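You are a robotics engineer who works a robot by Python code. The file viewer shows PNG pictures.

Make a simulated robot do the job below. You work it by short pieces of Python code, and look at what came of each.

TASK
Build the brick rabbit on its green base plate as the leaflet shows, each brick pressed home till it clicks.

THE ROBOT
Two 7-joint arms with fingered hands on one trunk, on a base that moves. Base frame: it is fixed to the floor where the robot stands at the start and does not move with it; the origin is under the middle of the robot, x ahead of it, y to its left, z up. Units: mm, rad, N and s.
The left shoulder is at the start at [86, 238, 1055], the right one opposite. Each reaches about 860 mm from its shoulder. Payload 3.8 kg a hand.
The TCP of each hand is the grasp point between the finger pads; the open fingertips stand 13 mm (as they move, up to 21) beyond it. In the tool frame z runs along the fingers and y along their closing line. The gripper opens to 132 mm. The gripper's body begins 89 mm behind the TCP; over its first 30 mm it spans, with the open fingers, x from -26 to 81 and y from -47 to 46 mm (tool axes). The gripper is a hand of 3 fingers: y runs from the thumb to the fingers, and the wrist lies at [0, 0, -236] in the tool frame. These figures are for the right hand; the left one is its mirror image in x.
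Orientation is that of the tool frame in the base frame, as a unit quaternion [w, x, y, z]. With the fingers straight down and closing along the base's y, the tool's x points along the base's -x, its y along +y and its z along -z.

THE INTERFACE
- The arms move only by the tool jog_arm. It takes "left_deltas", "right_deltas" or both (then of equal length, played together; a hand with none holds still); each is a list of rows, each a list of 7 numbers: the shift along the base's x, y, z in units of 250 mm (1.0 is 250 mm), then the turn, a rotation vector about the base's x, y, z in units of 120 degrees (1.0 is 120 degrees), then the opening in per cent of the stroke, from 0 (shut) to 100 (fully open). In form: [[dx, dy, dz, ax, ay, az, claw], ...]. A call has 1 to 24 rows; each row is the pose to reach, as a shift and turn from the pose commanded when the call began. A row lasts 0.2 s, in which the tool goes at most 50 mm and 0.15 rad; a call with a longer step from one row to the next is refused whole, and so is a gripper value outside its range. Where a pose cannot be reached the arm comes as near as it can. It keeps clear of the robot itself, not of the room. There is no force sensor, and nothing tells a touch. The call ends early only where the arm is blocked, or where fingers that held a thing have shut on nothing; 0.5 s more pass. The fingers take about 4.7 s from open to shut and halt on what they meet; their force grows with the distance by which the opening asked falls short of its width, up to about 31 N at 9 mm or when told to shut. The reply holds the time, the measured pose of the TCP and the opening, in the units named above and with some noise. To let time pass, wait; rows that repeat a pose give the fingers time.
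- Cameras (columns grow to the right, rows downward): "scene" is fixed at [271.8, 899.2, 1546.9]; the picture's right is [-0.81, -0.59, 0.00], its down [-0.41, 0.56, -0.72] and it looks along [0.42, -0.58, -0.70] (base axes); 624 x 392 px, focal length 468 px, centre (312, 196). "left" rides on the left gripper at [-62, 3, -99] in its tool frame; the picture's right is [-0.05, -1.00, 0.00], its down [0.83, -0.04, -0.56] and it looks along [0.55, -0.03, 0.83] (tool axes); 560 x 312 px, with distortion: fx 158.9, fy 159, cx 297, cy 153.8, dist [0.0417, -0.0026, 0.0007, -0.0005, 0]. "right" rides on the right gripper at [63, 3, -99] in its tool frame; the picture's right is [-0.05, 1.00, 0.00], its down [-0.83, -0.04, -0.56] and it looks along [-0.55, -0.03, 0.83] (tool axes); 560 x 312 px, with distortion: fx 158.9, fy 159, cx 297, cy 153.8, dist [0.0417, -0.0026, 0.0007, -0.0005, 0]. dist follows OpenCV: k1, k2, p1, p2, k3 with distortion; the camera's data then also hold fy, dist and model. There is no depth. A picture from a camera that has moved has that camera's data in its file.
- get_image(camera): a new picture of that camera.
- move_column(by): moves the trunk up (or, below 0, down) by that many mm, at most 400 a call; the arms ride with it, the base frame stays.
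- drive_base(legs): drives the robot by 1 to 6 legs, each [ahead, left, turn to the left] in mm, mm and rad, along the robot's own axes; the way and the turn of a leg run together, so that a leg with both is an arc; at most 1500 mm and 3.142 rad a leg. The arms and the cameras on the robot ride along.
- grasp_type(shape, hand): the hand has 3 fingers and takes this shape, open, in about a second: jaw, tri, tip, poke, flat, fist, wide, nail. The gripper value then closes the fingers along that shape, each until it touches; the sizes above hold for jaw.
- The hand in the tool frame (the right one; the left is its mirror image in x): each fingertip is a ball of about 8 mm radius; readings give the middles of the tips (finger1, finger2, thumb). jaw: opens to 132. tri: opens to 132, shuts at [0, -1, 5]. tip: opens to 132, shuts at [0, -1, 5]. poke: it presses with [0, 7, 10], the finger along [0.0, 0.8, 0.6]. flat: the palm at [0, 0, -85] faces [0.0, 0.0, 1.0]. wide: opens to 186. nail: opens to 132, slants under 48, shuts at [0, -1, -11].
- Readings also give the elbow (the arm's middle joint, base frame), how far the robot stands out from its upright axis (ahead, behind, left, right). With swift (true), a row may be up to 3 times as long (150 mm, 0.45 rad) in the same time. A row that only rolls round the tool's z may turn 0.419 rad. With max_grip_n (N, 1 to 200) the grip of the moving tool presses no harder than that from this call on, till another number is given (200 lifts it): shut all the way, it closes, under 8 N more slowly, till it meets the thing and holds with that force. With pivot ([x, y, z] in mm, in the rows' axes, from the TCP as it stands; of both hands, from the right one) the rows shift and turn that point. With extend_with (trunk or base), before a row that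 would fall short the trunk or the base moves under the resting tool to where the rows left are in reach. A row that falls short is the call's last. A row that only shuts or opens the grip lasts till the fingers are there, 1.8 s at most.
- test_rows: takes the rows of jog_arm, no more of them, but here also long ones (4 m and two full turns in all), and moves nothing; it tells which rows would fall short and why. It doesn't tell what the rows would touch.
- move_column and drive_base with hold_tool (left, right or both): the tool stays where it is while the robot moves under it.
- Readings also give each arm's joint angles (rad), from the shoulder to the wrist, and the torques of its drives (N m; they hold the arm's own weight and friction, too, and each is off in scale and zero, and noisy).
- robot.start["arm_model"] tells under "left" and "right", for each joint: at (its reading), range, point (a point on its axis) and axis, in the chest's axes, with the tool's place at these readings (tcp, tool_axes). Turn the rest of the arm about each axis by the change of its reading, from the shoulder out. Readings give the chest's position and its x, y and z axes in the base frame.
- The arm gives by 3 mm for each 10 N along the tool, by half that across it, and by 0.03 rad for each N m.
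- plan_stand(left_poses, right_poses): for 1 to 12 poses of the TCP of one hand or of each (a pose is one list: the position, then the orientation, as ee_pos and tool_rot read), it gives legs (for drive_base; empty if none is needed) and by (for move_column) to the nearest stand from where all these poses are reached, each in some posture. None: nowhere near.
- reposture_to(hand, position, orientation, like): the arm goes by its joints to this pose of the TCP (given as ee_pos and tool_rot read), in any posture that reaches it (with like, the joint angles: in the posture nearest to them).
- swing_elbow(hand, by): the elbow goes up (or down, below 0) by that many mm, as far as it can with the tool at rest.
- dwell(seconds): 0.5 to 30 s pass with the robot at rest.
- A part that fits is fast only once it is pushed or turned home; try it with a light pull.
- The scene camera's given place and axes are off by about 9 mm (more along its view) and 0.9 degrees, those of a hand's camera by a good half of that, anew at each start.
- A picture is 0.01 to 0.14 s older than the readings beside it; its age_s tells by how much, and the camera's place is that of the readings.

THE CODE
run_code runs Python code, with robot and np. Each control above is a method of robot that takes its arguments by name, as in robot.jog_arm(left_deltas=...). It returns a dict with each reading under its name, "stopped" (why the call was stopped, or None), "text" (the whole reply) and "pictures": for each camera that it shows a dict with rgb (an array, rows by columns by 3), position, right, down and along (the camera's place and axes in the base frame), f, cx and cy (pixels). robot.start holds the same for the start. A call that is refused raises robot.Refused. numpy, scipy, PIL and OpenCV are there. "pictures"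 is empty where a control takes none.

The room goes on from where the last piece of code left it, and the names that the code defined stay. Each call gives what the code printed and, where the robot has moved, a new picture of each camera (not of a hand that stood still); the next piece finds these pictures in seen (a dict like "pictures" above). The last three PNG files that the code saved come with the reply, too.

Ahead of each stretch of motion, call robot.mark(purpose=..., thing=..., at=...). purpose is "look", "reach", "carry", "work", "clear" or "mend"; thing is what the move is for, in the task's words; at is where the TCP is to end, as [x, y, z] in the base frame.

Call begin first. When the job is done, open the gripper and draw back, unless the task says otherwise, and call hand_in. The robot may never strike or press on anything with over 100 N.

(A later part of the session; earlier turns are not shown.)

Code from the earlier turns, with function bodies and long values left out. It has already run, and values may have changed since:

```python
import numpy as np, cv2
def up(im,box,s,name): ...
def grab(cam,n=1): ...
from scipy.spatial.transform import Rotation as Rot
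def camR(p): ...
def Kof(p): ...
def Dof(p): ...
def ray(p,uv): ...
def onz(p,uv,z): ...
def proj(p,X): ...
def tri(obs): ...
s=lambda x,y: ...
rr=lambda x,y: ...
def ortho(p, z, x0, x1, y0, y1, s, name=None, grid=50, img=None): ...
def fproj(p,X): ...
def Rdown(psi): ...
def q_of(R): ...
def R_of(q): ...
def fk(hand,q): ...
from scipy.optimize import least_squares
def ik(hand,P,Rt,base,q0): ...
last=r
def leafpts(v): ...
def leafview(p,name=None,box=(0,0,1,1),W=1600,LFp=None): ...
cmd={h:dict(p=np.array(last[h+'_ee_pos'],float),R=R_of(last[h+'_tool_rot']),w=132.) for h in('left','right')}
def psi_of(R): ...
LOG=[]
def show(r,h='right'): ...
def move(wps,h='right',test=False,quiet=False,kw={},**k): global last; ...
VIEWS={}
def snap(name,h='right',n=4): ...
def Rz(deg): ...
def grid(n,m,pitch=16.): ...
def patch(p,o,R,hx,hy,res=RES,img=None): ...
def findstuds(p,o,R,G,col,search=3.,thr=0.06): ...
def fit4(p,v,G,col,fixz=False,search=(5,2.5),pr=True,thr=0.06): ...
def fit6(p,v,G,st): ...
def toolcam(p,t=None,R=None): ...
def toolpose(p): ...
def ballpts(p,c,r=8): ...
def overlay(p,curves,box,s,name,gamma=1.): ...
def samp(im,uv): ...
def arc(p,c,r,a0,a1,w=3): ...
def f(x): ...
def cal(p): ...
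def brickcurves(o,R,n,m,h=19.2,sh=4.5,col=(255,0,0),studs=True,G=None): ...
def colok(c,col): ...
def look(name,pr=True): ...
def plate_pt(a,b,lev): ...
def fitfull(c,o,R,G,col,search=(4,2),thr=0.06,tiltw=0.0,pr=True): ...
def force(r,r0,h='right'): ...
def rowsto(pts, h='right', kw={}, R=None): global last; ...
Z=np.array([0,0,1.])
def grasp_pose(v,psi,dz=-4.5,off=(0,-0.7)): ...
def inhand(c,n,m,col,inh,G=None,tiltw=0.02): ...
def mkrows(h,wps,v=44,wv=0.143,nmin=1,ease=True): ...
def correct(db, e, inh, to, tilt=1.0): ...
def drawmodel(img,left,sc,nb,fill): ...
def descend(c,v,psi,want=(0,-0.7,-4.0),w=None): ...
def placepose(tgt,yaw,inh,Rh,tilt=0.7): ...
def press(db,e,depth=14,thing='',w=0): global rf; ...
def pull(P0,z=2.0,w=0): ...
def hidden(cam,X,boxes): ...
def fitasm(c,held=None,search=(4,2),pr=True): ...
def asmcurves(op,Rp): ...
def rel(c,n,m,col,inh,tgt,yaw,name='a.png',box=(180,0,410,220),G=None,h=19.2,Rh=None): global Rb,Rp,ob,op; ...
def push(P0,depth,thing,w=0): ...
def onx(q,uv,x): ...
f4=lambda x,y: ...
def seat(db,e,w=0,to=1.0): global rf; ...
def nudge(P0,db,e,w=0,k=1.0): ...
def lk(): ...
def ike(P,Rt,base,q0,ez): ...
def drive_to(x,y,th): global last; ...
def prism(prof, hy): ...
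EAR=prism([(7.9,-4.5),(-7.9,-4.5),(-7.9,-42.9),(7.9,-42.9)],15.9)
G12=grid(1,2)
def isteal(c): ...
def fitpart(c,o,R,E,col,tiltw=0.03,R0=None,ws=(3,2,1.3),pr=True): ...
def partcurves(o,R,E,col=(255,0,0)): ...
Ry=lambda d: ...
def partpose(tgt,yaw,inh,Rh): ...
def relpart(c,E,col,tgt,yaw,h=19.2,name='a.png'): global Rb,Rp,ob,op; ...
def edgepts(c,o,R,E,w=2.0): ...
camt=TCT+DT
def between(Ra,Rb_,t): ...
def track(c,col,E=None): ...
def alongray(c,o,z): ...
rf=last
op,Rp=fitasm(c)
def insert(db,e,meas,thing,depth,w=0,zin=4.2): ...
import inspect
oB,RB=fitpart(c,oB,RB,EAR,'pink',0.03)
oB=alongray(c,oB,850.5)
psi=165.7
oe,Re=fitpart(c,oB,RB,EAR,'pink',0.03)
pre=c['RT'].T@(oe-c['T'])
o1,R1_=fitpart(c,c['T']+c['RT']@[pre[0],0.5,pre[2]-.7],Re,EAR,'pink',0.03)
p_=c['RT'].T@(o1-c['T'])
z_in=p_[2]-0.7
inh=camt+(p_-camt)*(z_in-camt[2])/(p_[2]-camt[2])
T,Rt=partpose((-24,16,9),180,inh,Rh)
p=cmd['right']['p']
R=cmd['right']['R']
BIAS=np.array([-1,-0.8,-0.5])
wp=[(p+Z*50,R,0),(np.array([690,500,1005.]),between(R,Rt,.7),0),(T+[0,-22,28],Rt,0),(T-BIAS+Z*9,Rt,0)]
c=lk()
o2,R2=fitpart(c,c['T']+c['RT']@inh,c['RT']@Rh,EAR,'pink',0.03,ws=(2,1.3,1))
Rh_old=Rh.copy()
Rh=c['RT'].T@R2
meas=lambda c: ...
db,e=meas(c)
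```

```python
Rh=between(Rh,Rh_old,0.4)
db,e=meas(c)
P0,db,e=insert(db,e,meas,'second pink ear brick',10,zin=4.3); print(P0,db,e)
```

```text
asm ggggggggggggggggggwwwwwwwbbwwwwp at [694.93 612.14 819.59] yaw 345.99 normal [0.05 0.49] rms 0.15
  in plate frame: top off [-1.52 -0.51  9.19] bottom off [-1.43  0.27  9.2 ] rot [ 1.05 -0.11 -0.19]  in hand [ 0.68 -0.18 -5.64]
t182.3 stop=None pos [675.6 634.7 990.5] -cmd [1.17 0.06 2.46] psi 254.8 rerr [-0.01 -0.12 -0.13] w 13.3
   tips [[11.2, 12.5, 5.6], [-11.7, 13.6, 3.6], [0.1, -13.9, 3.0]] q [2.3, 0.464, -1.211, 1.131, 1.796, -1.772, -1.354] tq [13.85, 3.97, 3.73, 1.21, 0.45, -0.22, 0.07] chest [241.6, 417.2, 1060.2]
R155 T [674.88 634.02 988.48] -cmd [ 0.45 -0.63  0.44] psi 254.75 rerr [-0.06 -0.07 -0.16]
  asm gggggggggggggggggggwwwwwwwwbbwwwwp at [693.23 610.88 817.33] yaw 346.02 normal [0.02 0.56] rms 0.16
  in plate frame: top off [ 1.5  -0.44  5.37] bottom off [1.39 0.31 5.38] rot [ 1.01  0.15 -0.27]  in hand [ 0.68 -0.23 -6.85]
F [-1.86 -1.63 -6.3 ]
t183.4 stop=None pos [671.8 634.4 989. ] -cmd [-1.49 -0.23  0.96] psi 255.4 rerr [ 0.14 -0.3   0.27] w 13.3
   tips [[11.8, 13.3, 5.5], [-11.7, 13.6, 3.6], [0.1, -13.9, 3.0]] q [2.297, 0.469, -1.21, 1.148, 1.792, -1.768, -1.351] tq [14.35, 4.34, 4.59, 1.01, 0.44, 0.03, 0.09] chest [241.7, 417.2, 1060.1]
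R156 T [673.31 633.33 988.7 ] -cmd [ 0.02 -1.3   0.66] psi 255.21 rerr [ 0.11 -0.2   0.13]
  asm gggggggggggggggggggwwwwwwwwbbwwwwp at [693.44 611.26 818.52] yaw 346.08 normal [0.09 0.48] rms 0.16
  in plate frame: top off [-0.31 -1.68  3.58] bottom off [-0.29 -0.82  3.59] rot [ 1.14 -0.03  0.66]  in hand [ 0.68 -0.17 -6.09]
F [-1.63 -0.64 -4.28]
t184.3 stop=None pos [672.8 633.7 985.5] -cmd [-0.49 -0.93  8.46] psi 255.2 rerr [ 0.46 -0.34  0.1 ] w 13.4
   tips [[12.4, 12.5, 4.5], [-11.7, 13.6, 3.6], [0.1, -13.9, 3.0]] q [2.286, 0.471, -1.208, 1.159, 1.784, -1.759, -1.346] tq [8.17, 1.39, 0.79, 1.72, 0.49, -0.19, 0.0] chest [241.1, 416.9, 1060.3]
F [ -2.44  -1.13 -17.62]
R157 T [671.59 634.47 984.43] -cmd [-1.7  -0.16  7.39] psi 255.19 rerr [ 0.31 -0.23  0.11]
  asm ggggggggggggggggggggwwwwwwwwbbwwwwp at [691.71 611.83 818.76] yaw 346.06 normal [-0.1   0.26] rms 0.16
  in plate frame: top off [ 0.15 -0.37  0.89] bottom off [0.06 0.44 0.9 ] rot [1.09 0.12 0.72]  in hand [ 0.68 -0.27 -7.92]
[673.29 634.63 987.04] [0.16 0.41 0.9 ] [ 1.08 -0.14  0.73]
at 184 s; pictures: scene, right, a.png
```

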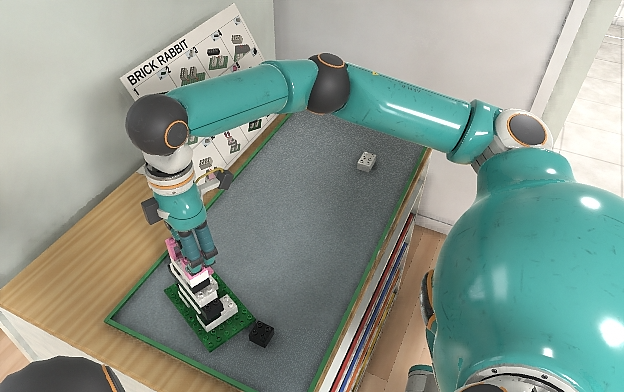

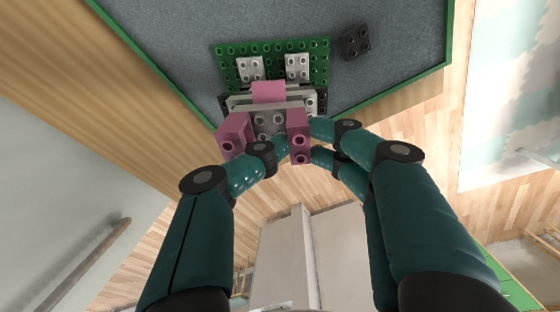

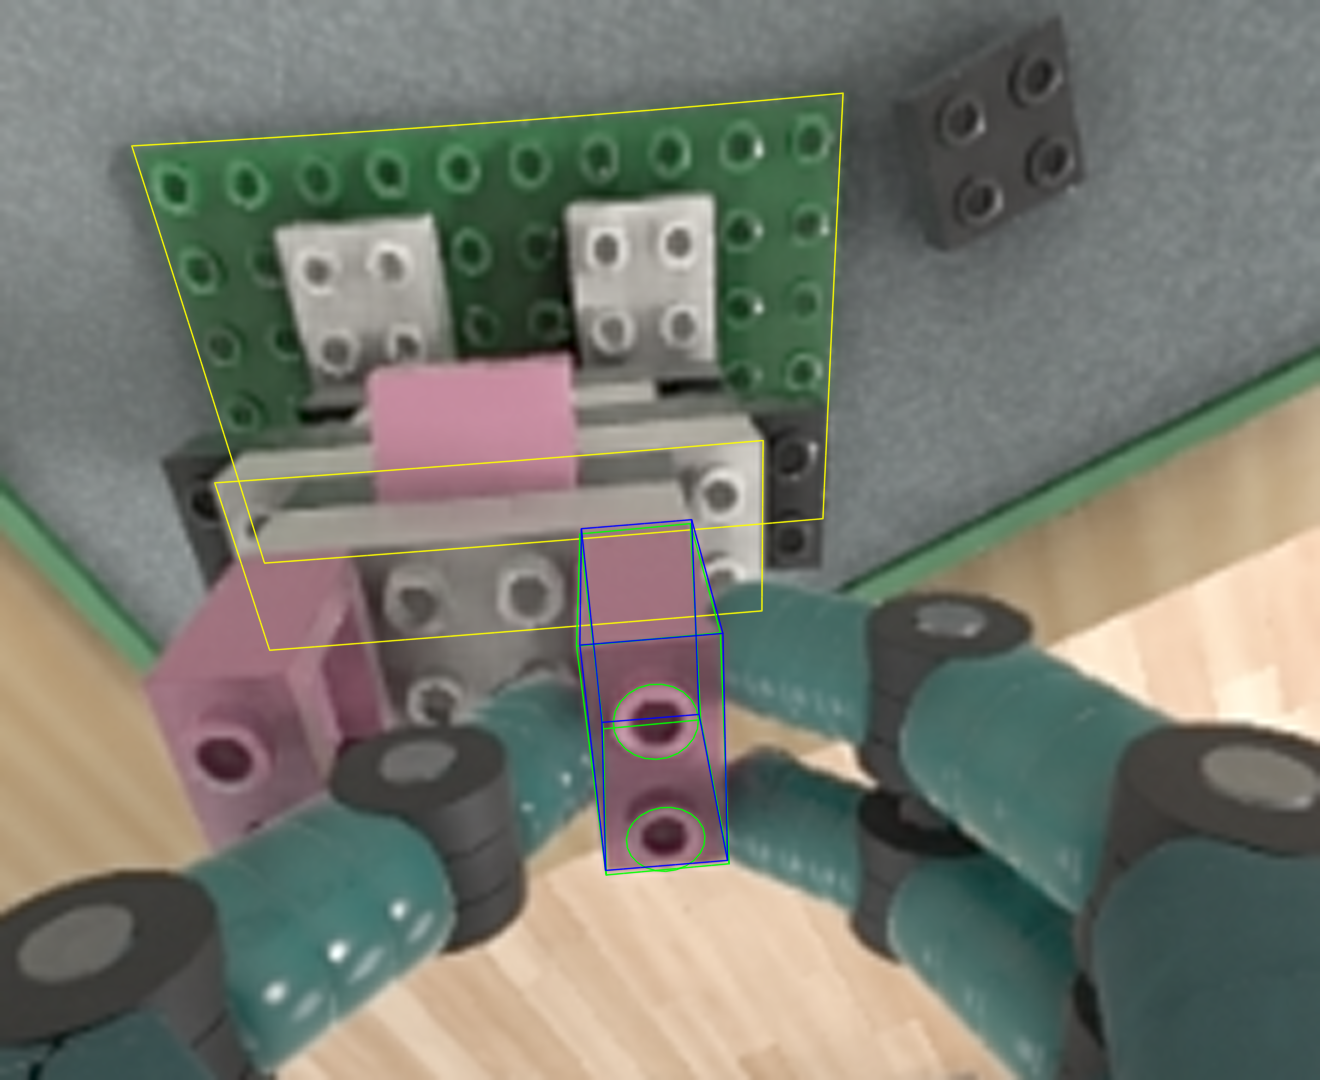

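```python
c=lk(); db,e=meas(c)
o3,R3=fitpart(c,ob,Rb,EAR,'pink',0.03,ws=(2,1.3,1))
print('free',Rp.T@(o3-op)-[-24,16,19.2*9],np.degrees(Rot.from_matrix(Rp.T@R3@Rz(180)).as_rotvec()),c['RT'].T@(o3-c['T']))
def gapfit(c,op,Rp,tgt,yaw):
    o=op+Rp@[tgt[0],tgt[1],19.2*tgt[2]]; R=Rp@Rz(yaw)
    st=findstuds(c,o,R,G12,'pink',3,0.03)
    out=[]
    for k,uv,_ in st:
        x=least_squares(lambda x: fproj(c,o+R@G12[k]+Rp@[x[0],0,x[1]])[0]-uv,[0,0]).x; out.append((k,np.round(x,2)))
    X,U,Nn=edgepts(c,o,R,EAR,1.5)
    x=least_squares(lambda x:((fproj(c,o+Rp@[x[0],0,x[1]]+X@R.T)-U)*Nn).sum(1),[0,0],loss='cauchy',f_scale=.4).x
    print(tgt,'studs',out,'edges',x)
gapfit(c,op,Rp,(-24,16,9),180); gapfit(c,op,Rp,(24,16,9),0)
overlay(c,[],(210,80,330,180),9,'chk.png',0.7)
for h_,e_,r_ in LOG[-14:]: print(np.round(e_['p'],1), np.round(r_['right']['ee_pos'],1) if 'right' in r_ else [k for k in r_])
```

```text
R158 T [671.59 634.47 984.43] -cmd [-1.7  -0.16  7.39] psi 255.19 rerr [ 0.31 -0.23  0.11]
  asm ggggggggggggggggggggwwwwwwwwbbwwwwp at [691.71 611.83 818.76] yaw 346.07 normal [-0.1   0.26] rms 0.16
  in plate frame: top off [ 0.16 -0.37  0.89] bottom off [0.06 0.44 0.9 ] rot [1.08 0.12 0.68]  in hand [ 0.68 -0.27 -7.92]
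  part 131 2 at [672.17 634.32 991.14] yaw 166.43 normal [-0.29  0.48] rms 0.28
free [ 0.11  0.44 -0.28] [-0.17 -0.23  0.36] [-0.11 -0.27 -6.73]
(-24, 16, 9) studs [(0, array([0.2, 0.4])), (1, array([0.07, 0.23]))] edges [0.17 0.54]
(24, 16, 9) studs [(0, array([-0.36,  0.65]))] edges [-0.22  0.49]
[788.5 279.4 847. ] ['stopped', 'text', 'clock', 'left_ee_pos', 'left_tool_rot', 'left_gripper_width', 'left_shape', 'left_fingertips', 'left_joint angles', 'left_joint torques', 'left_elbow', 'right_ee_pos', 'right_tool_rot', 'right_gripper_width', 'right_shape', 'right_fingertips', 'right_joint angles', 'right_joint torques', 'right_elbow', "right joints allow a turn about the tool's z of", 'trunk travel left (down, up)', 'robot x, y, heading', 'stands out', 'chest position', 'chest axes']
[720.7 623.4 995.5] ['stopped', 'text', 'clock', 'left_ee_pos', 'left_tool_rot', 'left_gripper_width', 'left_shape', 'left_fingertips', 'left_joint angles', 'left_joint torques', 'left_elbow', 'right_ee_pos', 'right_tool_rot', 'right_gripper_width', 'right_shape', 'right_fingertips', 'right_joint angles', 'right_joint torques', 'right_elbow', "right joints allow a turn about the tool's z of", 'trunk travel left (down, up)', 'robot x, y, heading', 'stands out', 'chest position', 'chest axes']
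[720.  625.2 989.1] ['stopped', 'text', 'clock', 'left_ee_pos', 'left_tool_rot', 'left_gripper_width', 'left_shape', 'left_fingertips', 'left_joint angles', 'left_joint torques', 'left_elbow', 'right_ee_pos', 'right_tool_rot', 'right_gripper_width', 'right_shape', 'right_fingertips', 'right_joint angles', 'right_joint torques', 'right_elbow', "right joints allow a turn about the tool's z of", 'trunk travel left (down, up)', 'robot x, y, heading', 'stands out', 'chest position', 'chest axes']
[719.6 624.4 989.1] ['stopped', 'text', 'clock', 'left_ee_pos', 'left_tool_rot', 'left_gripper_width', 'left_shape', 'left_fingertips', 'left_joint angles', 'left_joint torques', 'left_elbow', 'right_ee_pos', 'right_tool_rot', 'right_gripper_width', 'right_shape', 'right_fingertips', 'right_joint angles', 'right_joint torques', 'right_elbow', "right joints allow a turn about the tool's z of", 'trunk travel left (down, up)', 'robot x, y, heading', 'stands out', 'chest position', 'chest axes']
[719.6 624.4 978.1] ['stopped', 'text', 'clock', 'left_ee_pos', 'left_tool_rot', 'left_gripper_width', 'left_shape', 'left_fingertips', 'left_joint angles', 'left_joint torques', 'left_elbow', 'right_ee_pos', 'right_tool_rot', 'right_gripper_width', 'right_shape', 'right_fingertips', 'right_joint angles', 'right_joint torques', 'right_elbow', "right joints allow a turn about the tool's z of", 'trunk travel left (down, up)', 'robot x, y, heading', 'stands out', 'chest position', 'chest axes']
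[719.6 624.4 989.9] ['stopped', 'text', 'clock', 'left_ee_pos', 'left_tool_rot', 'left_gripper_width', 'left_shape', 'left_fingertips', 'left_joint angles', 'left_joint torques', 'left_elbow', 'right_ee_pos', 'right_tool_rot', 'right_gripper_width', 'right_shape', 'right_fingertips', 'right_joint angles', 'right_joint torques', 'right_elbow', "right joints allow a turn about the tool's z of", 'trunk travel left (down, up)', 'robot x, y, heading', 'stands out', 'chest position', 'chest axes']
[719.6 624.4 985.9] ['stopped', 'text', 'clock', 'left_ee_pos', 'left_tool_rot', 'left_gripper_width', 'left_shape', 'left_fingertips', 'left_joint angles', 'left_joint torques', 'left_elbow', 'right_ee_pos', 'right_tool_rot', 'right_gripper_width', 'right_shape', 'right_fingertips', 'right_joint angles', 'right_joint torques', 'right_elbow', "right joints allow a turn about the tool's z of", 'trunk travel left (down, up)', 'robot x, y, heading', 'stands out', 'chest position', 'chest axes']
[713.8 325.5 886. ] ['stopped', 'text', 'clock', 'left_ee_pos', 'left_tool_rot', 'left_gripper_width', 'left_shape', 'left_fingertips', 'left_joint angles', 'left_joint torques', 'left_elbow', 'right_ee_pos', 'right_tool_rot', 'right_gripper_width', 'right_shape', 'right_fingertips', 'right_joint angles', 'right_joint torques', 'right_elbow', "right joints allow a turn about the tool's z of", 'trunk travel left (down, up)', 'robot x, y, heading', 'stands out', 'chest position', 'chest axes']
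[713.9 325.5 847.2] ['stopped', 'text', 'clock', 'left_ee_pos', 'left_tool_rot', 'left_gripper_width', 'left_shape', 'left_fingertips', 'left_joint angles', 'left_joint torques', 'left_elbow', 'right_ee_pos', 'right_tool_rot', 'right_gripper_width', 'right_shape', 'right_fingertips', 'right_joint angles', 'right_joint torques', 'right_elbow', "right joints allow a turn about the tool's z of", 'trunk travel left (down, up)', 'robot x, y, heading', 'stands out', 'chest position', 'chest axes']
[713.9 325.5 847.2] ['stopped', 'text', 'clock', 'left_ee_pos', 'left_tool_rot', 'left_gripper_width', 'left_shape', 'left_fingertips', 'left_joint angles', 'left_joint torques', 'left_elbow', 'right_ee_pos', 'right_tool_rot', 'right_gripper_width', 'right_shape', 'right_fingertips', 'right_joint angles', 'right_joint torques', 'right_elbow', "right joints allow a turn about the tool's z of", 'trunk travel left (down, up)', 'robot x, y, heading', 'stands out', 'chest position', 'chest axes']
[673.2 635.3 996.2] ['stopped', 'text', 'clock', 'left_ee_pos', 'left_tool_rot', 'left_gripper_width', 'left_shape', 'left_fingertips', 'left_joint angles', 'left_joint torques', 'left_elbow', 'right_ee_pos', 'right_tool_rot', 'right_gripper_width', 'right_shape', 'right_fingertips', 'right_joint angles', 'right_joint torques', 'right_elbow', "right joints allow a turn about the tool's z of", 'trunk travel left (down, up)', 'robot x, y, heading', 'stands out', 'chest position', 'chest axes']
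[674.4 634.6 988. ] ['stopped', 'text', 'clock', 'left_ee_pos', 'left_tool_rot', 'left_gripper_width', 'left_shape', 'left_fingertips', 'left_joint angles', 'left_joint torques', 'left_elbow', 'right_ee_pos', 'right_tool_rot', 'right_gripper_width', 'right_shape', 'right_fingertips', 'right_joint angles', 'right_joint torques', 'right_elbow', "right joints allow a turn about the tool's z of", 'trunk travel left (down, up)', 'robot x, y, heading', 'stands out', 'chest position', 'chest axes']
[673.3 634.6 988. ] ['stopped', 'text', 'clock', 'left_ee_pos', 'left_tool_rot', 'left_gripper_width', 'left_shape', 'left_fingertips', 'left_joint angles', 'left_joint torques', 'left_elbow', 'right_ee_pos', 'right_tool_rot', 'right_gripper_width', 'right_shape', 'right_fingertips', 'right_joint angles', 'right_joint torques', 'right_elbow', "right joints allow a turn about the tool's z of", 'trunk travel left (down, up)', 'robot x, y, heading', 'stands out', 'chest position', 'chest axes']
[673.3 634.6 977. ] ['stopped', 'text', 'clock', 'left_ee_pos', 'left_tool_rot', 'left_gripper_width', 'left_shape', 'left_fingertips', 'left_joint angles', 'left_joint torques', 'left_elbow', 'right_ee_pos', 'right_tool_rot', 'right_gripper_width', 'right_shape', 'right_fingertips', 'right_joint angles', 'right_joint torques', 'right_elbow', "right joints allow a turn about the tool's z of", 'trunk travel left (down, up)', 'robot x, y, heading', 'stands out', 'chest position', 'chest axes']
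at 184 s; pictures: a.png, chk.png
```

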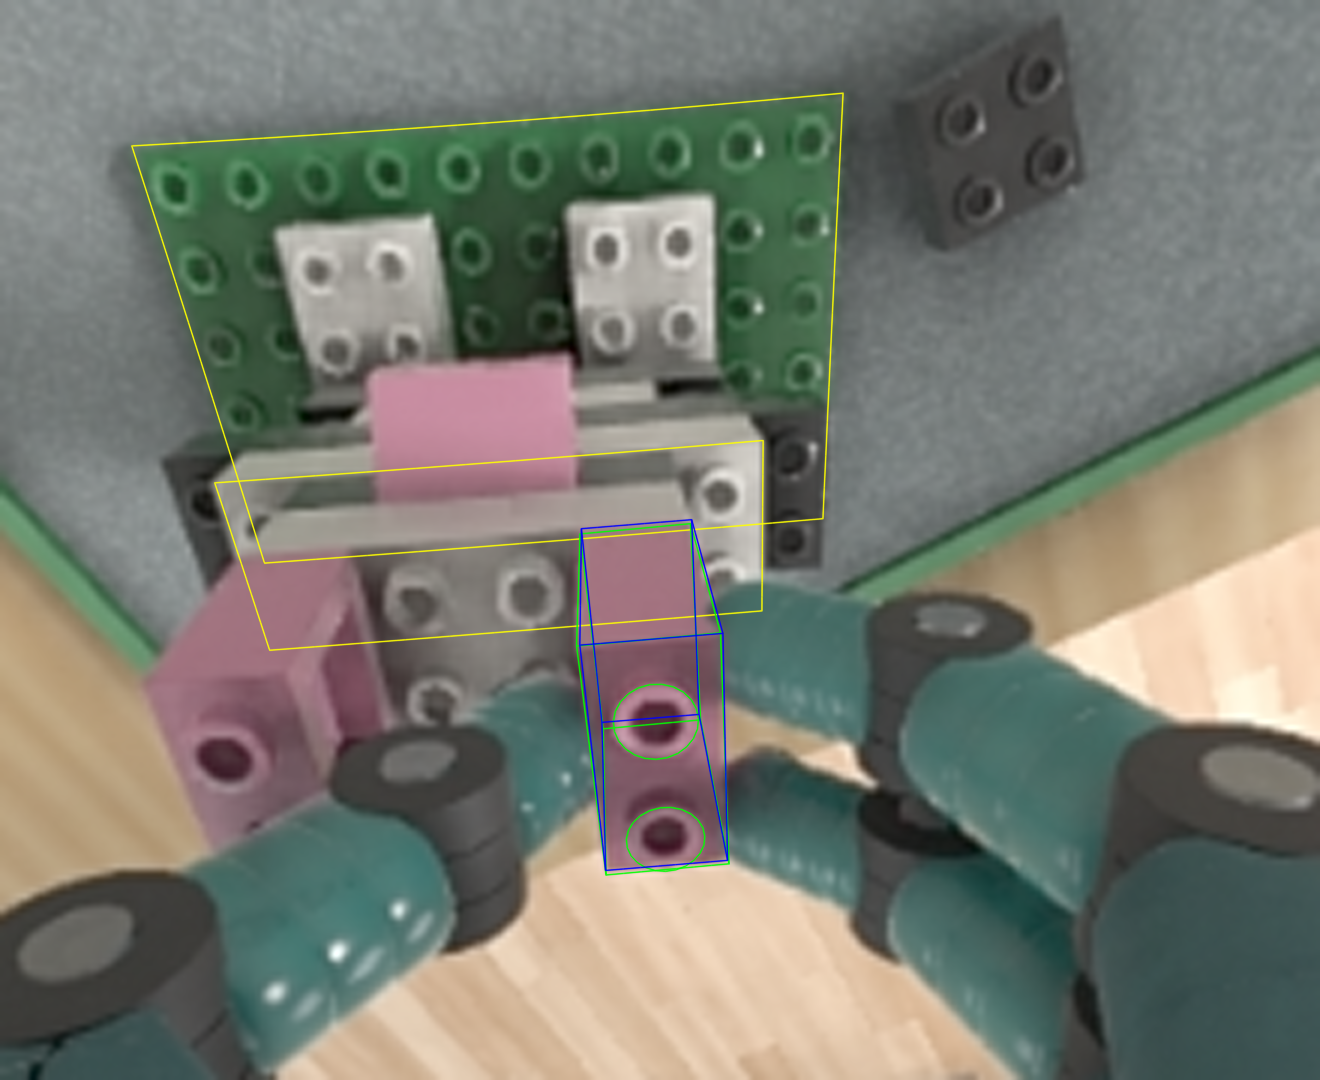

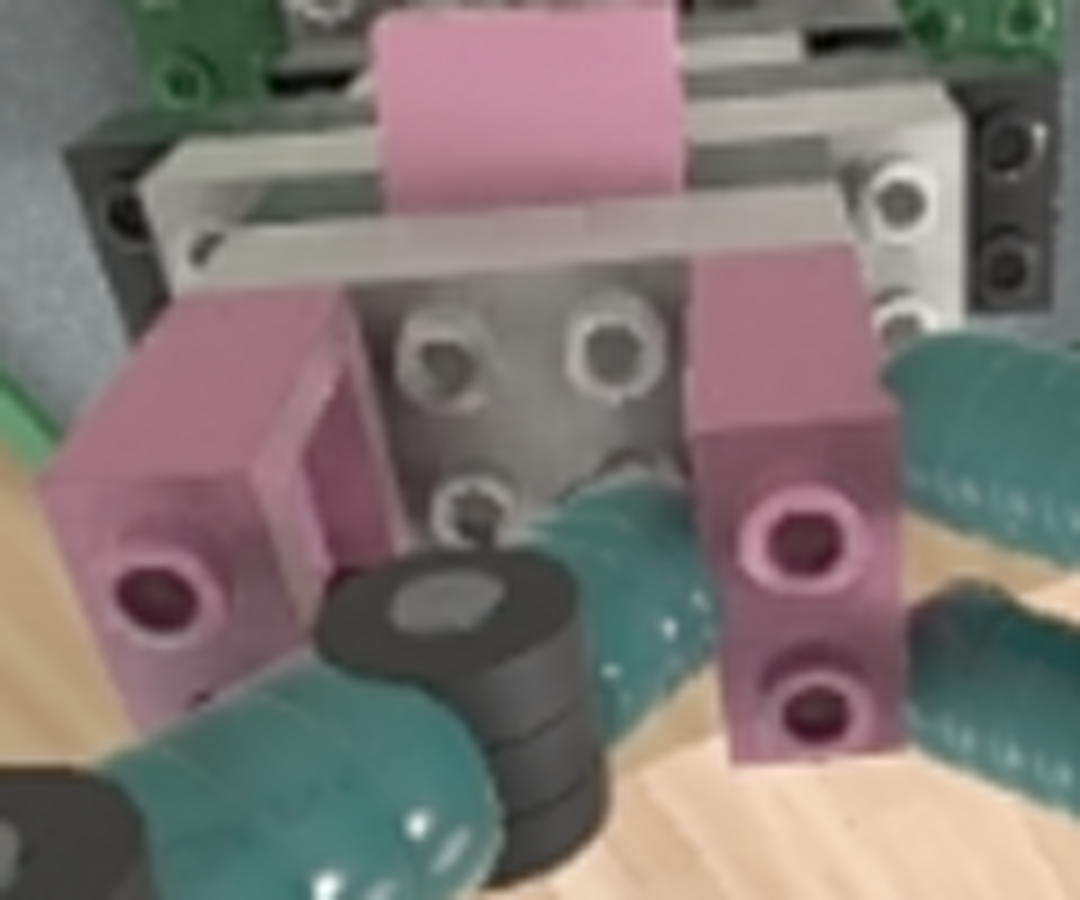

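```python
robot.mark(purpose='work',thing='second pink ear brick',at=(P0+Z*1.2).tolist())
s0=grab('scene',4)
rowsto([(P0+Z*a,0) for a in(-12.5,-7,-2,1.2)]); print('F',force(last,rf))
c=lk(); db,e=meas(c)
gapfit(c,op,Rp,(-24,16,9),180); gapfit(c,op,Rp,(24,16,9),0)
s1=grab('scene',4)
print(type(s1), s1.keys() if isinstance(s1,dict) else s1.shape)
```

```text
t185.4 stop=None pos [672.9 634.  986.6] -cmd [-0.39 -0.63 -1.64] psi 255.4 rerr [-0.16 -0.1   0.28] w 13.4
   tips [[12.4, 12.5, 4.5], [-11.7, 13.6, 3.6], [0.1, -13.9, 3.0]] q [2.29, 0.466, -1.204, 1.147, 1.787, -1.772, -1.351] tq [17.21, 4.64, 5.8, 0.11, 0.25, 0.13, -0.03] chest [241.9, 417.3, 1059.9]
F [-0.62 -0.26  0.56]
R159 T [675.14 635.13 985.95] -cmd [ 1.85  0.51 -2.29] psi 255.24 rerr [-0.18 -0.06  0.17]
  asm gggggggggggggggggggwwwwwwwwbbwwwwp at [695.24 612.24 819.38] yaw 346.10 normal [-0.14  0.31] rms 0.13
  in plate frame: top off [ 0.25 -0.15  0.69] bottom off [0.08 0.3  0.69] rot [0.6  0.22 0.55]  in hand [ 0.68 -0.31 -6.79]
(-24, 16, 9) studs [(0, array([0.36, 0.64])), (1, array([0.18, 0.22]))] edges [0.23 0.8 ]
(24, 16, 9) studs [(0, array([-0.25,  0.46]))] edges [-0.27  0.55]
<class 'dict'> dict_keys(['position', 'right', 'down', 'along', 'f', 'cx', 'cy', 'age_s', 'rgb', 'all', 'r'])
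at 185 s; pictures: scene, a.png
```

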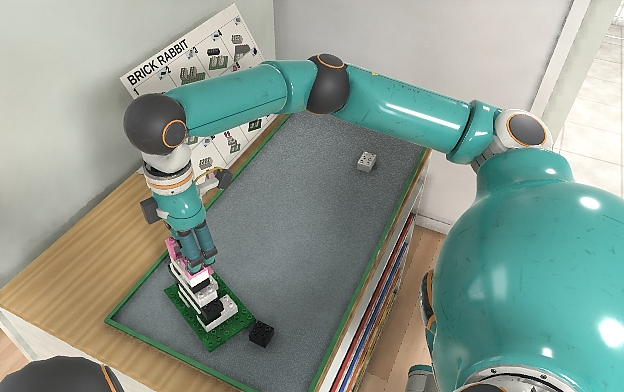

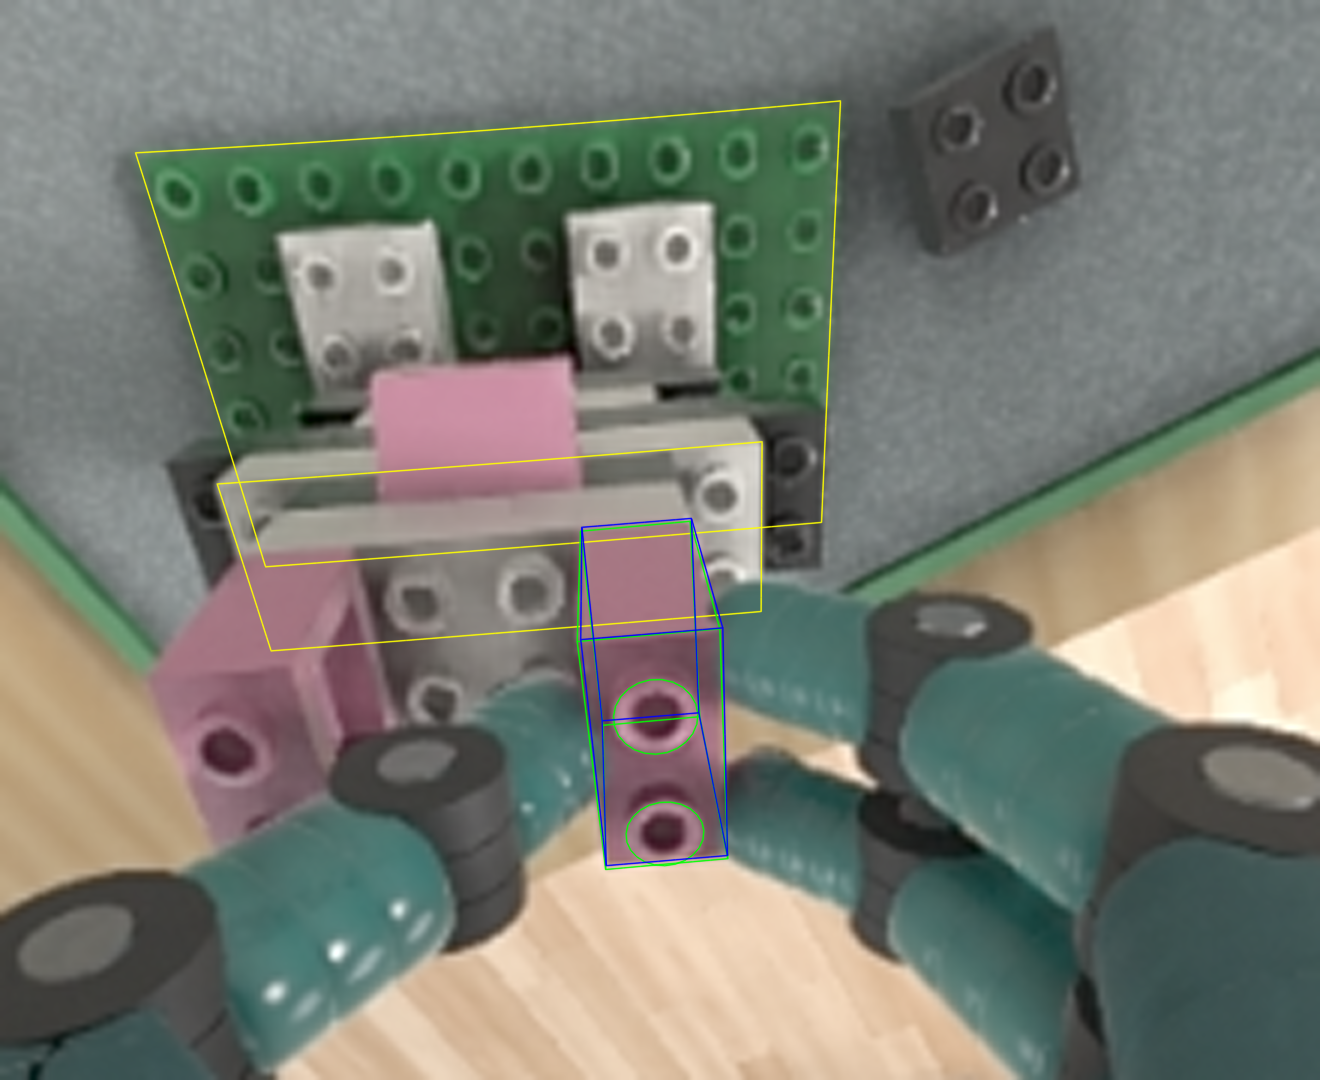

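```python
cprev=c
robot.mark(purpose='work',thing='second pink ear brick',at=(P0+Z*3.7).tolist())
rowsto([(P0+Z*3.7,0)]); print('F',force(last,rf))
c=lk(); db,e=meas(c)
gapfit(c,op,Rp,(-24,16,9),180); gapfit(c,op,Rp,(24,16,9),0)
```

```text
t185.8 stop=None pos [673.2 633.2 988.7] -cmd [-0.09 -1.43 -2.04] psi 255.4 rerr [ 0.   -0.12  0.28] w 13.4
   tips [[12.4, 12.5, 4.5], [-11.7, 13.6, 3.6], [0.1, -13.9, 3.0]] q [2.293, 0.466, -1.201, 1.143, 1.789, -1.775, -1.353] tq [17.78, 4.68, 6.15, -0.27, 0.18, 0.08, -0.01] chest [241.9, 417.3, 1060.1]
F [-0.28 -0.46  1.85]
R160 T [672.99 634.85 989.54] -cmd [-0.3   0.22 -1.2 ] psi 255.32 rerr [-0.01 -0.08  0.25]
  asm gggggggggggggggggggwwwwwwwbbwwwwp at [692.22 615.92 821.99] yaw 346.19 normal [ 0.23 -1.06] rms 0.14
  in plate frame: top off [-0.02 -0.01  0.58] bottom off [ 0.31 -0.36  0.58] rot [-0.47 -0.44  0.02]  in hand [ 0.68 -0.3  -6.3 ]
(-24, 16, 9) studs [(0, array([0.18, 0.59])), (1, array([-0.07,  0.02]))] edges [0.08 0.46]
(24, 16, 9) studs [(0, array([-0.2 ,  0.31]))] edges [-0.07  0.22]
at 186 s; pictures: scene, a.png
```

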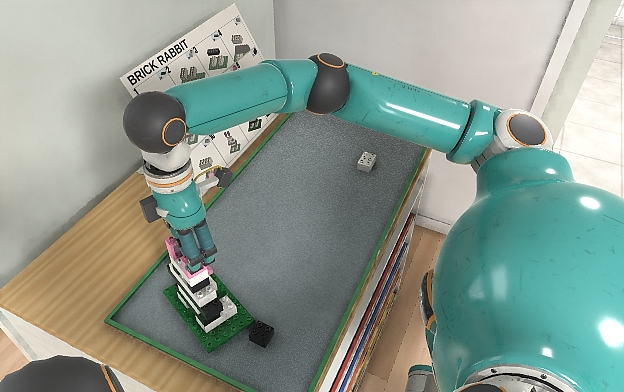

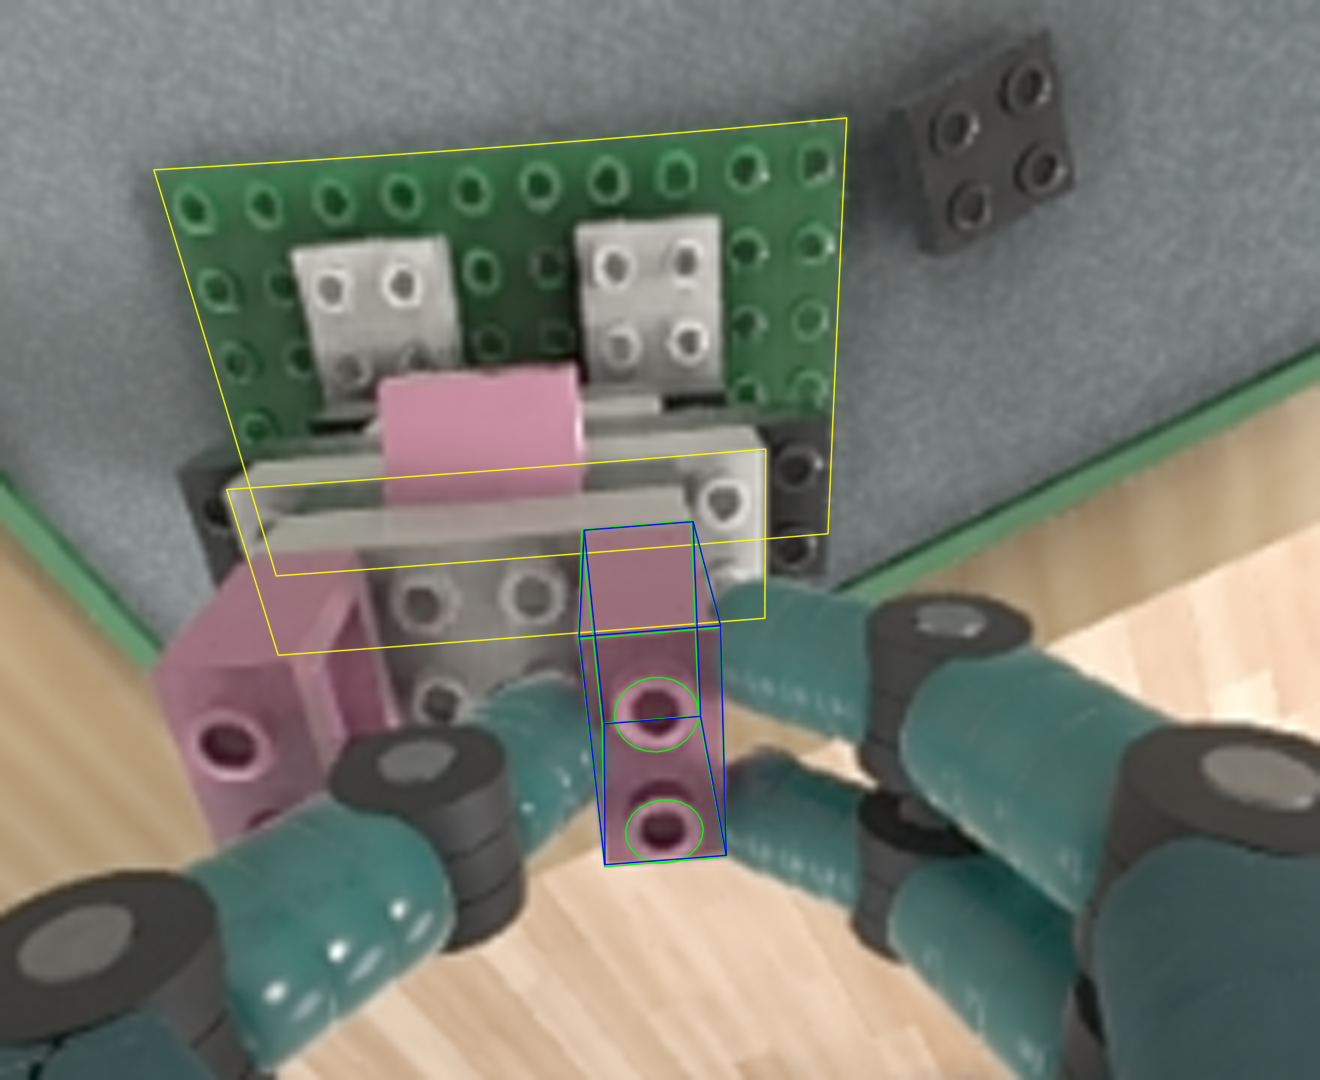

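```python
end=np.array([650,465,1030.])
robot.mark(purpose='clear',thing='brick rabbit',at=end.tolist())
rowsto([(P0-1.0*Z,0),(P0-1.0*Z,26)])
R=cmd['right']['R']
wp=[(P0+Z*28,R,26),(P0+[-6,-45,42],R,60),(end,Rdown(255),100)]
r=move(wp,test=True)
if 'every row' in r['text']: move(wp,v=[25,40,40])
c=lk(); s=grab('scene',6)
op,Rp=fitasm(c)
overlay(c,[],(220,110,380,260),7,'chk.png',0.7)
import PIL.Image as I
I.fromarray(np.clip(s['rgb'],0,255).astype(np.uint8)).crop((140,215,300,365)).resize((1120,1050),I.BICUBIC).save('s.png')
```

```text
t187.1 stop=None pos [672.7 633.  985.7] -cmd [-0.59 -1.63 -0.34] psi 255.4 rerr [ 0.   -0.12  0.28] w 26.3
   tips [[11.5, 20.7, 5.0], [-11.7, 20.9, 5.5], [0.3, -22.7, 3.9]] q [2.286, 0.469, -1.201, 1.157, 1.784, -1.77, -1.346] tq [17.08, 5.07, 5.66, 0.21, 0.17, 0.15, -0.01] chest [241.8, 417.2, 1060.1]
6 every row is in reach
right fingertips at the last pose, as now bent (base frame): [[626.0, 458.0, 1024.0], [632.0, 481.0, 1024.0], [671.0, 458.0, 1025.0]]
t188.9 stop=None pos [ 648.3  464.6 1031.2] -cmd [-1.7 -0.4  1.2] psi 255.2 rerr [ 0.05 -0.25  0.21] w 99.6
   tips [[11.5, 57.4, 5.8], [-11.6, 57.6, 5.1], [0.1, -58.8, 3.9]] q [2.339, 1.007, -1.215, 1.794, 2.0, -1.775, -1.199] tq [13.1, 2.18, 5.5, -1.49, 0.23, 0.01, 0.0] chest [243.2, 417.1, 1058.9]
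R161 T [ 649.55  465.15 1029.7 ] -cmd [-0.45  0.15 -0.3 ] psi 255.24 rerr [ 0.08 -0.06  0.24]
  asm gggggggggggggggggwwwwwwbbbwwwwwwwpp at [691.88 615.75 820.01] yaw 347.07 normal [-0.15 -0.18] rms 0.20
at 189 s; pictures: scene, right, chk.png, s.png
```

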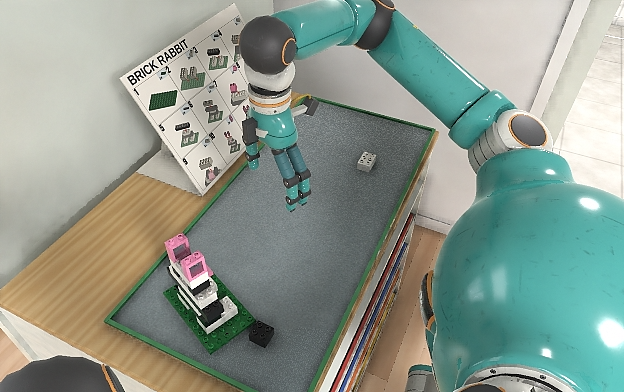

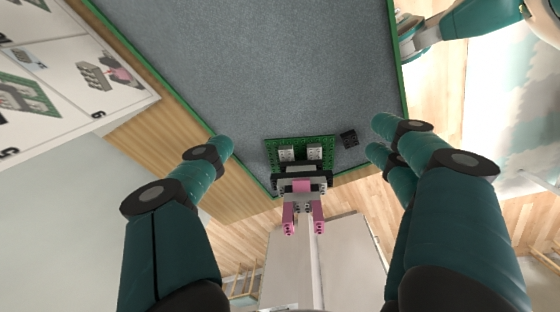

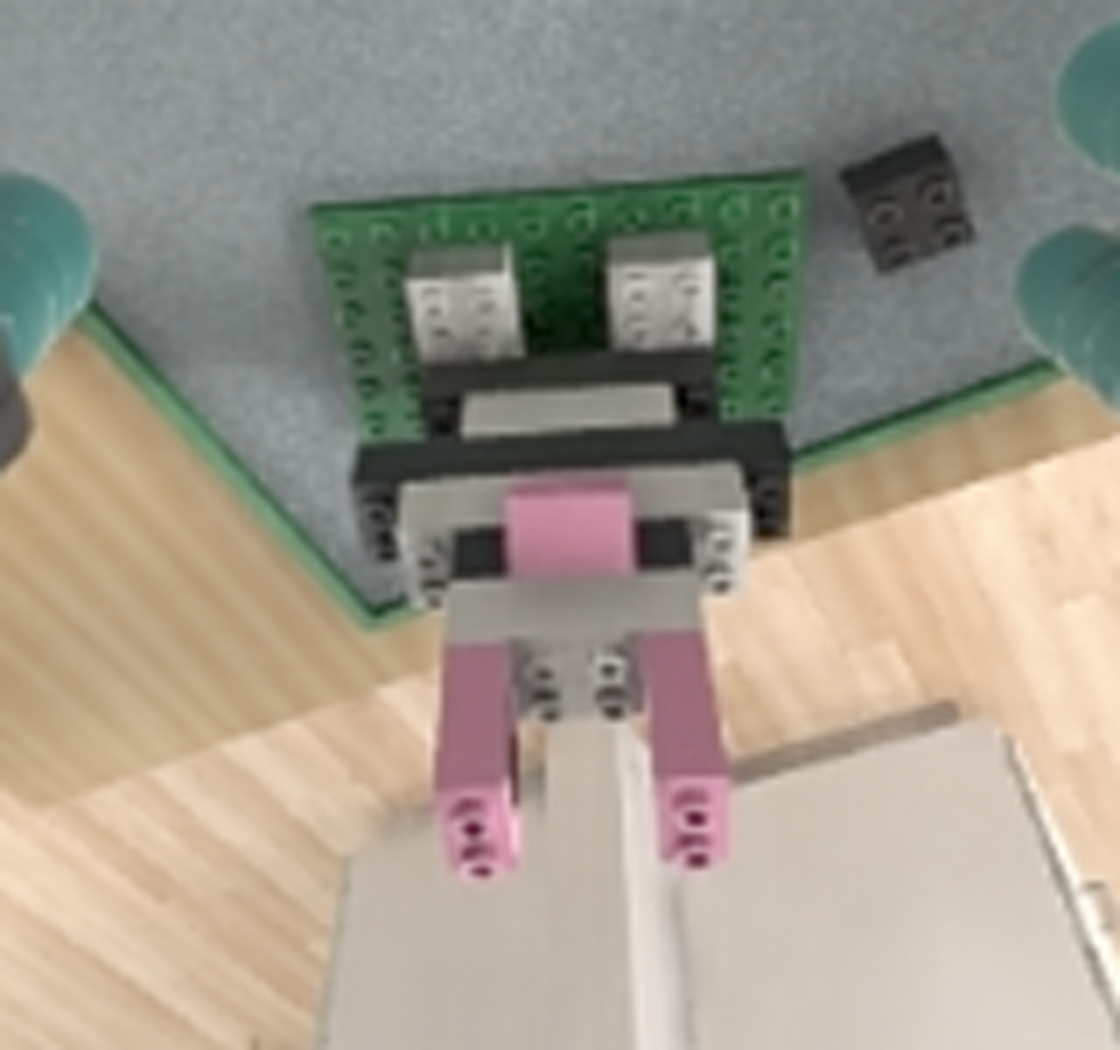

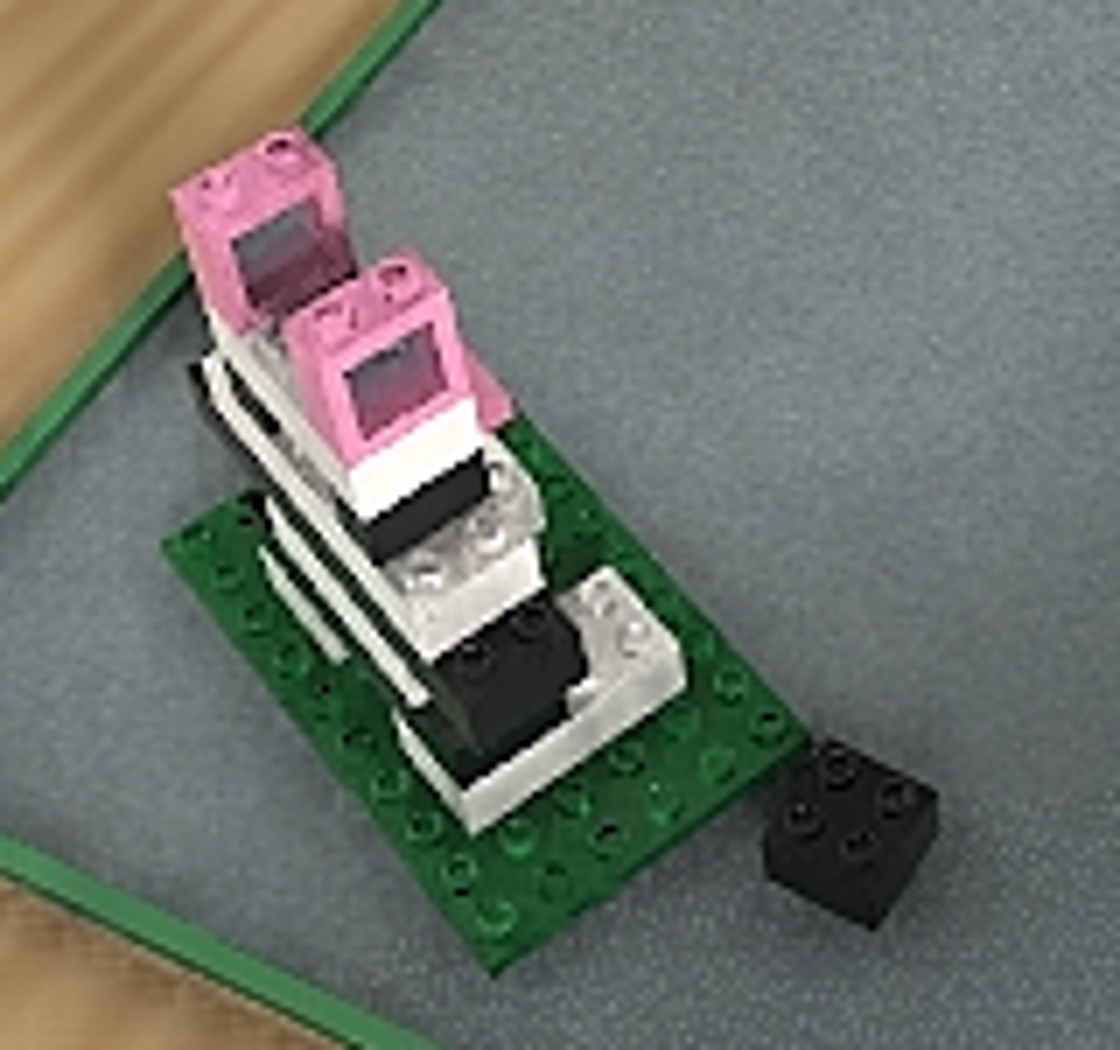

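```python
import os,glob
print([ (f,os.path.getsize(f)) for f in sorted(glob.glob('*.png'),key=os.path.getmtime)][:60], os.getcwd())
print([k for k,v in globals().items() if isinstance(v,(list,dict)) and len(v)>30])
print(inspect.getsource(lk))
I.fromarray(np.clip(s0['rgb'],0,255).astype(np.uint8)).crop((115,0,290,200)).resize((1050,1200),I.BICUBIC).save('l0.png')
I.fromarray(np.clip(s['rgb'],0,255).astype(np.uint8)).crop((115,0,290,200)).resize((1050,1200),I.BICUBIC).save('l0.png')
```

```text
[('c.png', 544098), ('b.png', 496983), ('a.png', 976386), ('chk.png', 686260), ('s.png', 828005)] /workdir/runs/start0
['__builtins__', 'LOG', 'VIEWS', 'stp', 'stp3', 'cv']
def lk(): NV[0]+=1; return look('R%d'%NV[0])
at 189 s; pictures: l0.png
```

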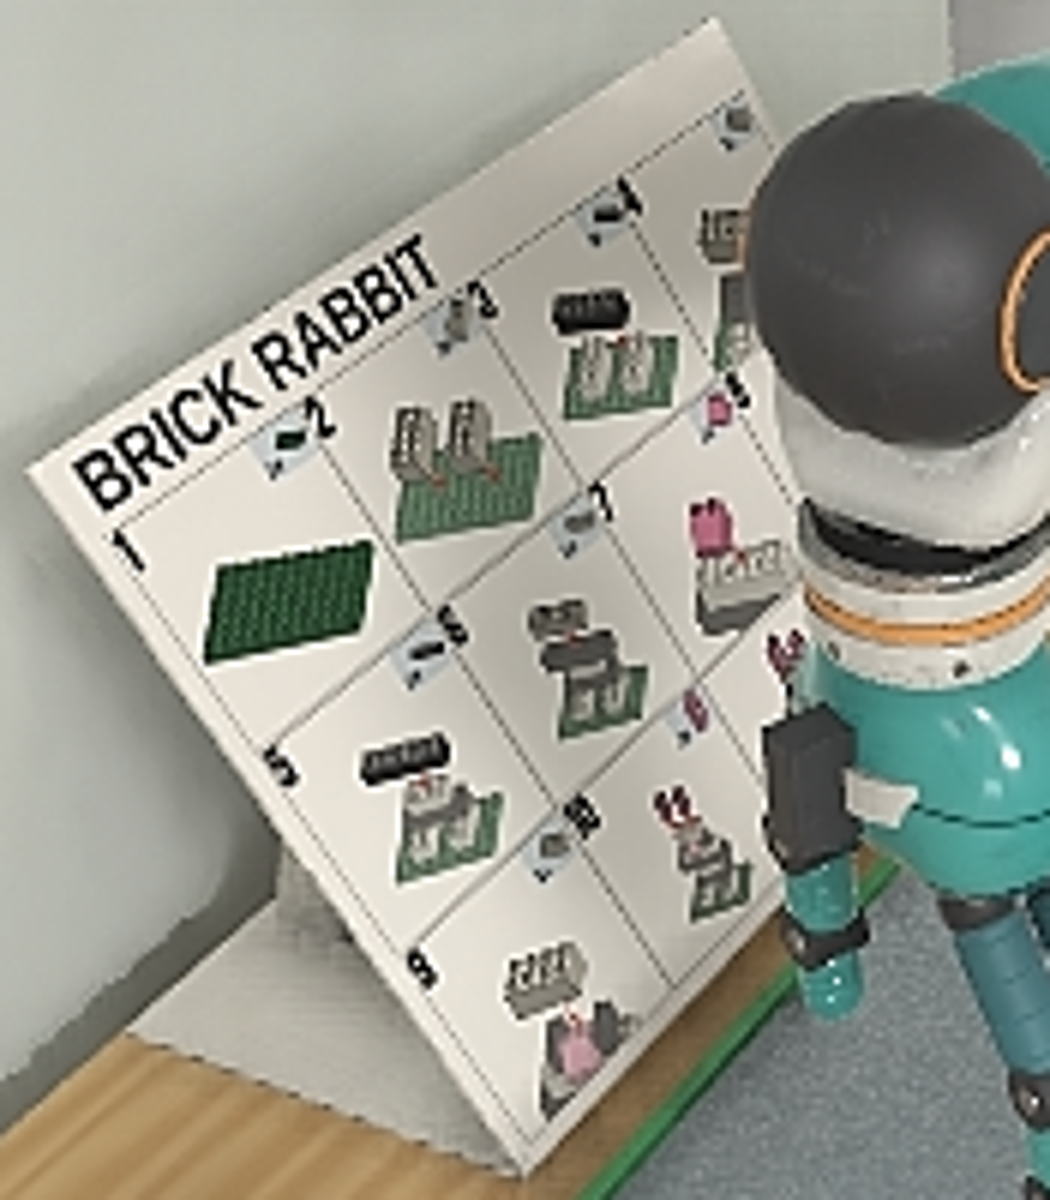

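```python
print(list(VIEWS.keys())[:200] if isinstance(VIEWS,dict) else len(VIEWS))
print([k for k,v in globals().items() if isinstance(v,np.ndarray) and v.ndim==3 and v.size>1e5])
ks=[k for k,v in VIEWS.items() if 'T' in v and 'RT' in v and 130<psi_of(v['RT'])%360<230 and v['T'][0]>690 and v['T'][1]<520]
print([(k,np.round(VIEWS[k]['T']).tolist()) for k in ks])
ims=[np.clip(VIEWS[k]['rgb'],0,255).astype(np.uint8)[::-1,::-1] for k in (list(VIEWS.keys())[:3]+ks)[:12]]
while len(ims)%3: ims.append(np.zeros_like(ims[0]))
I.fromarray(np.vstack([np.hstack(ims[i:i+3]) for i in range(0,len(ims),3)])).save('l1.png')
```

```text
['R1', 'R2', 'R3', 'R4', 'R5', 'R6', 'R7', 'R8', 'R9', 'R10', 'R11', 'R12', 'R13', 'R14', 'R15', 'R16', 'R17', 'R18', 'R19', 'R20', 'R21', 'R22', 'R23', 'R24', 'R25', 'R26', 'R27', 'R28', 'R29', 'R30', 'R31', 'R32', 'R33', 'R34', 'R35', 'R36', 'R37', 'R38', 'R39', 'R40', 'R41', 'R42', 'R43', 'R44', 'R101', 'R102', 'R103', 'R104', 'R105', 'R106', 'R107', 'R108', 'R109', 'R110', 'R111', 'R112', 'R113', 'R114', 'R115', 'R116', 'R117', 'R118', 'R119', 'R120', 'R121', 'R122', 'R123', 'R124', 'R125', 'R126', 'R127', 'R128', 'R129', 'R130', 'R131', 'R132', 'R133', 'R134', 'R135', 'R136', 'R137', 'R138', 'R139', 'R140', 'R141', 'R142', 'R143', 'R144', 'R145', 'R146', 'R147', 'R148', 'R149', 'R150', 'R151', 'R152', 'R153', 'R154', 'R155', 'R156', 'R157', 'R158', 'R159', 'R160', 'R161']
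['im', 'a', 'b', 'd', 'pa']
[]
at 189 s; pictures: l1.png
```

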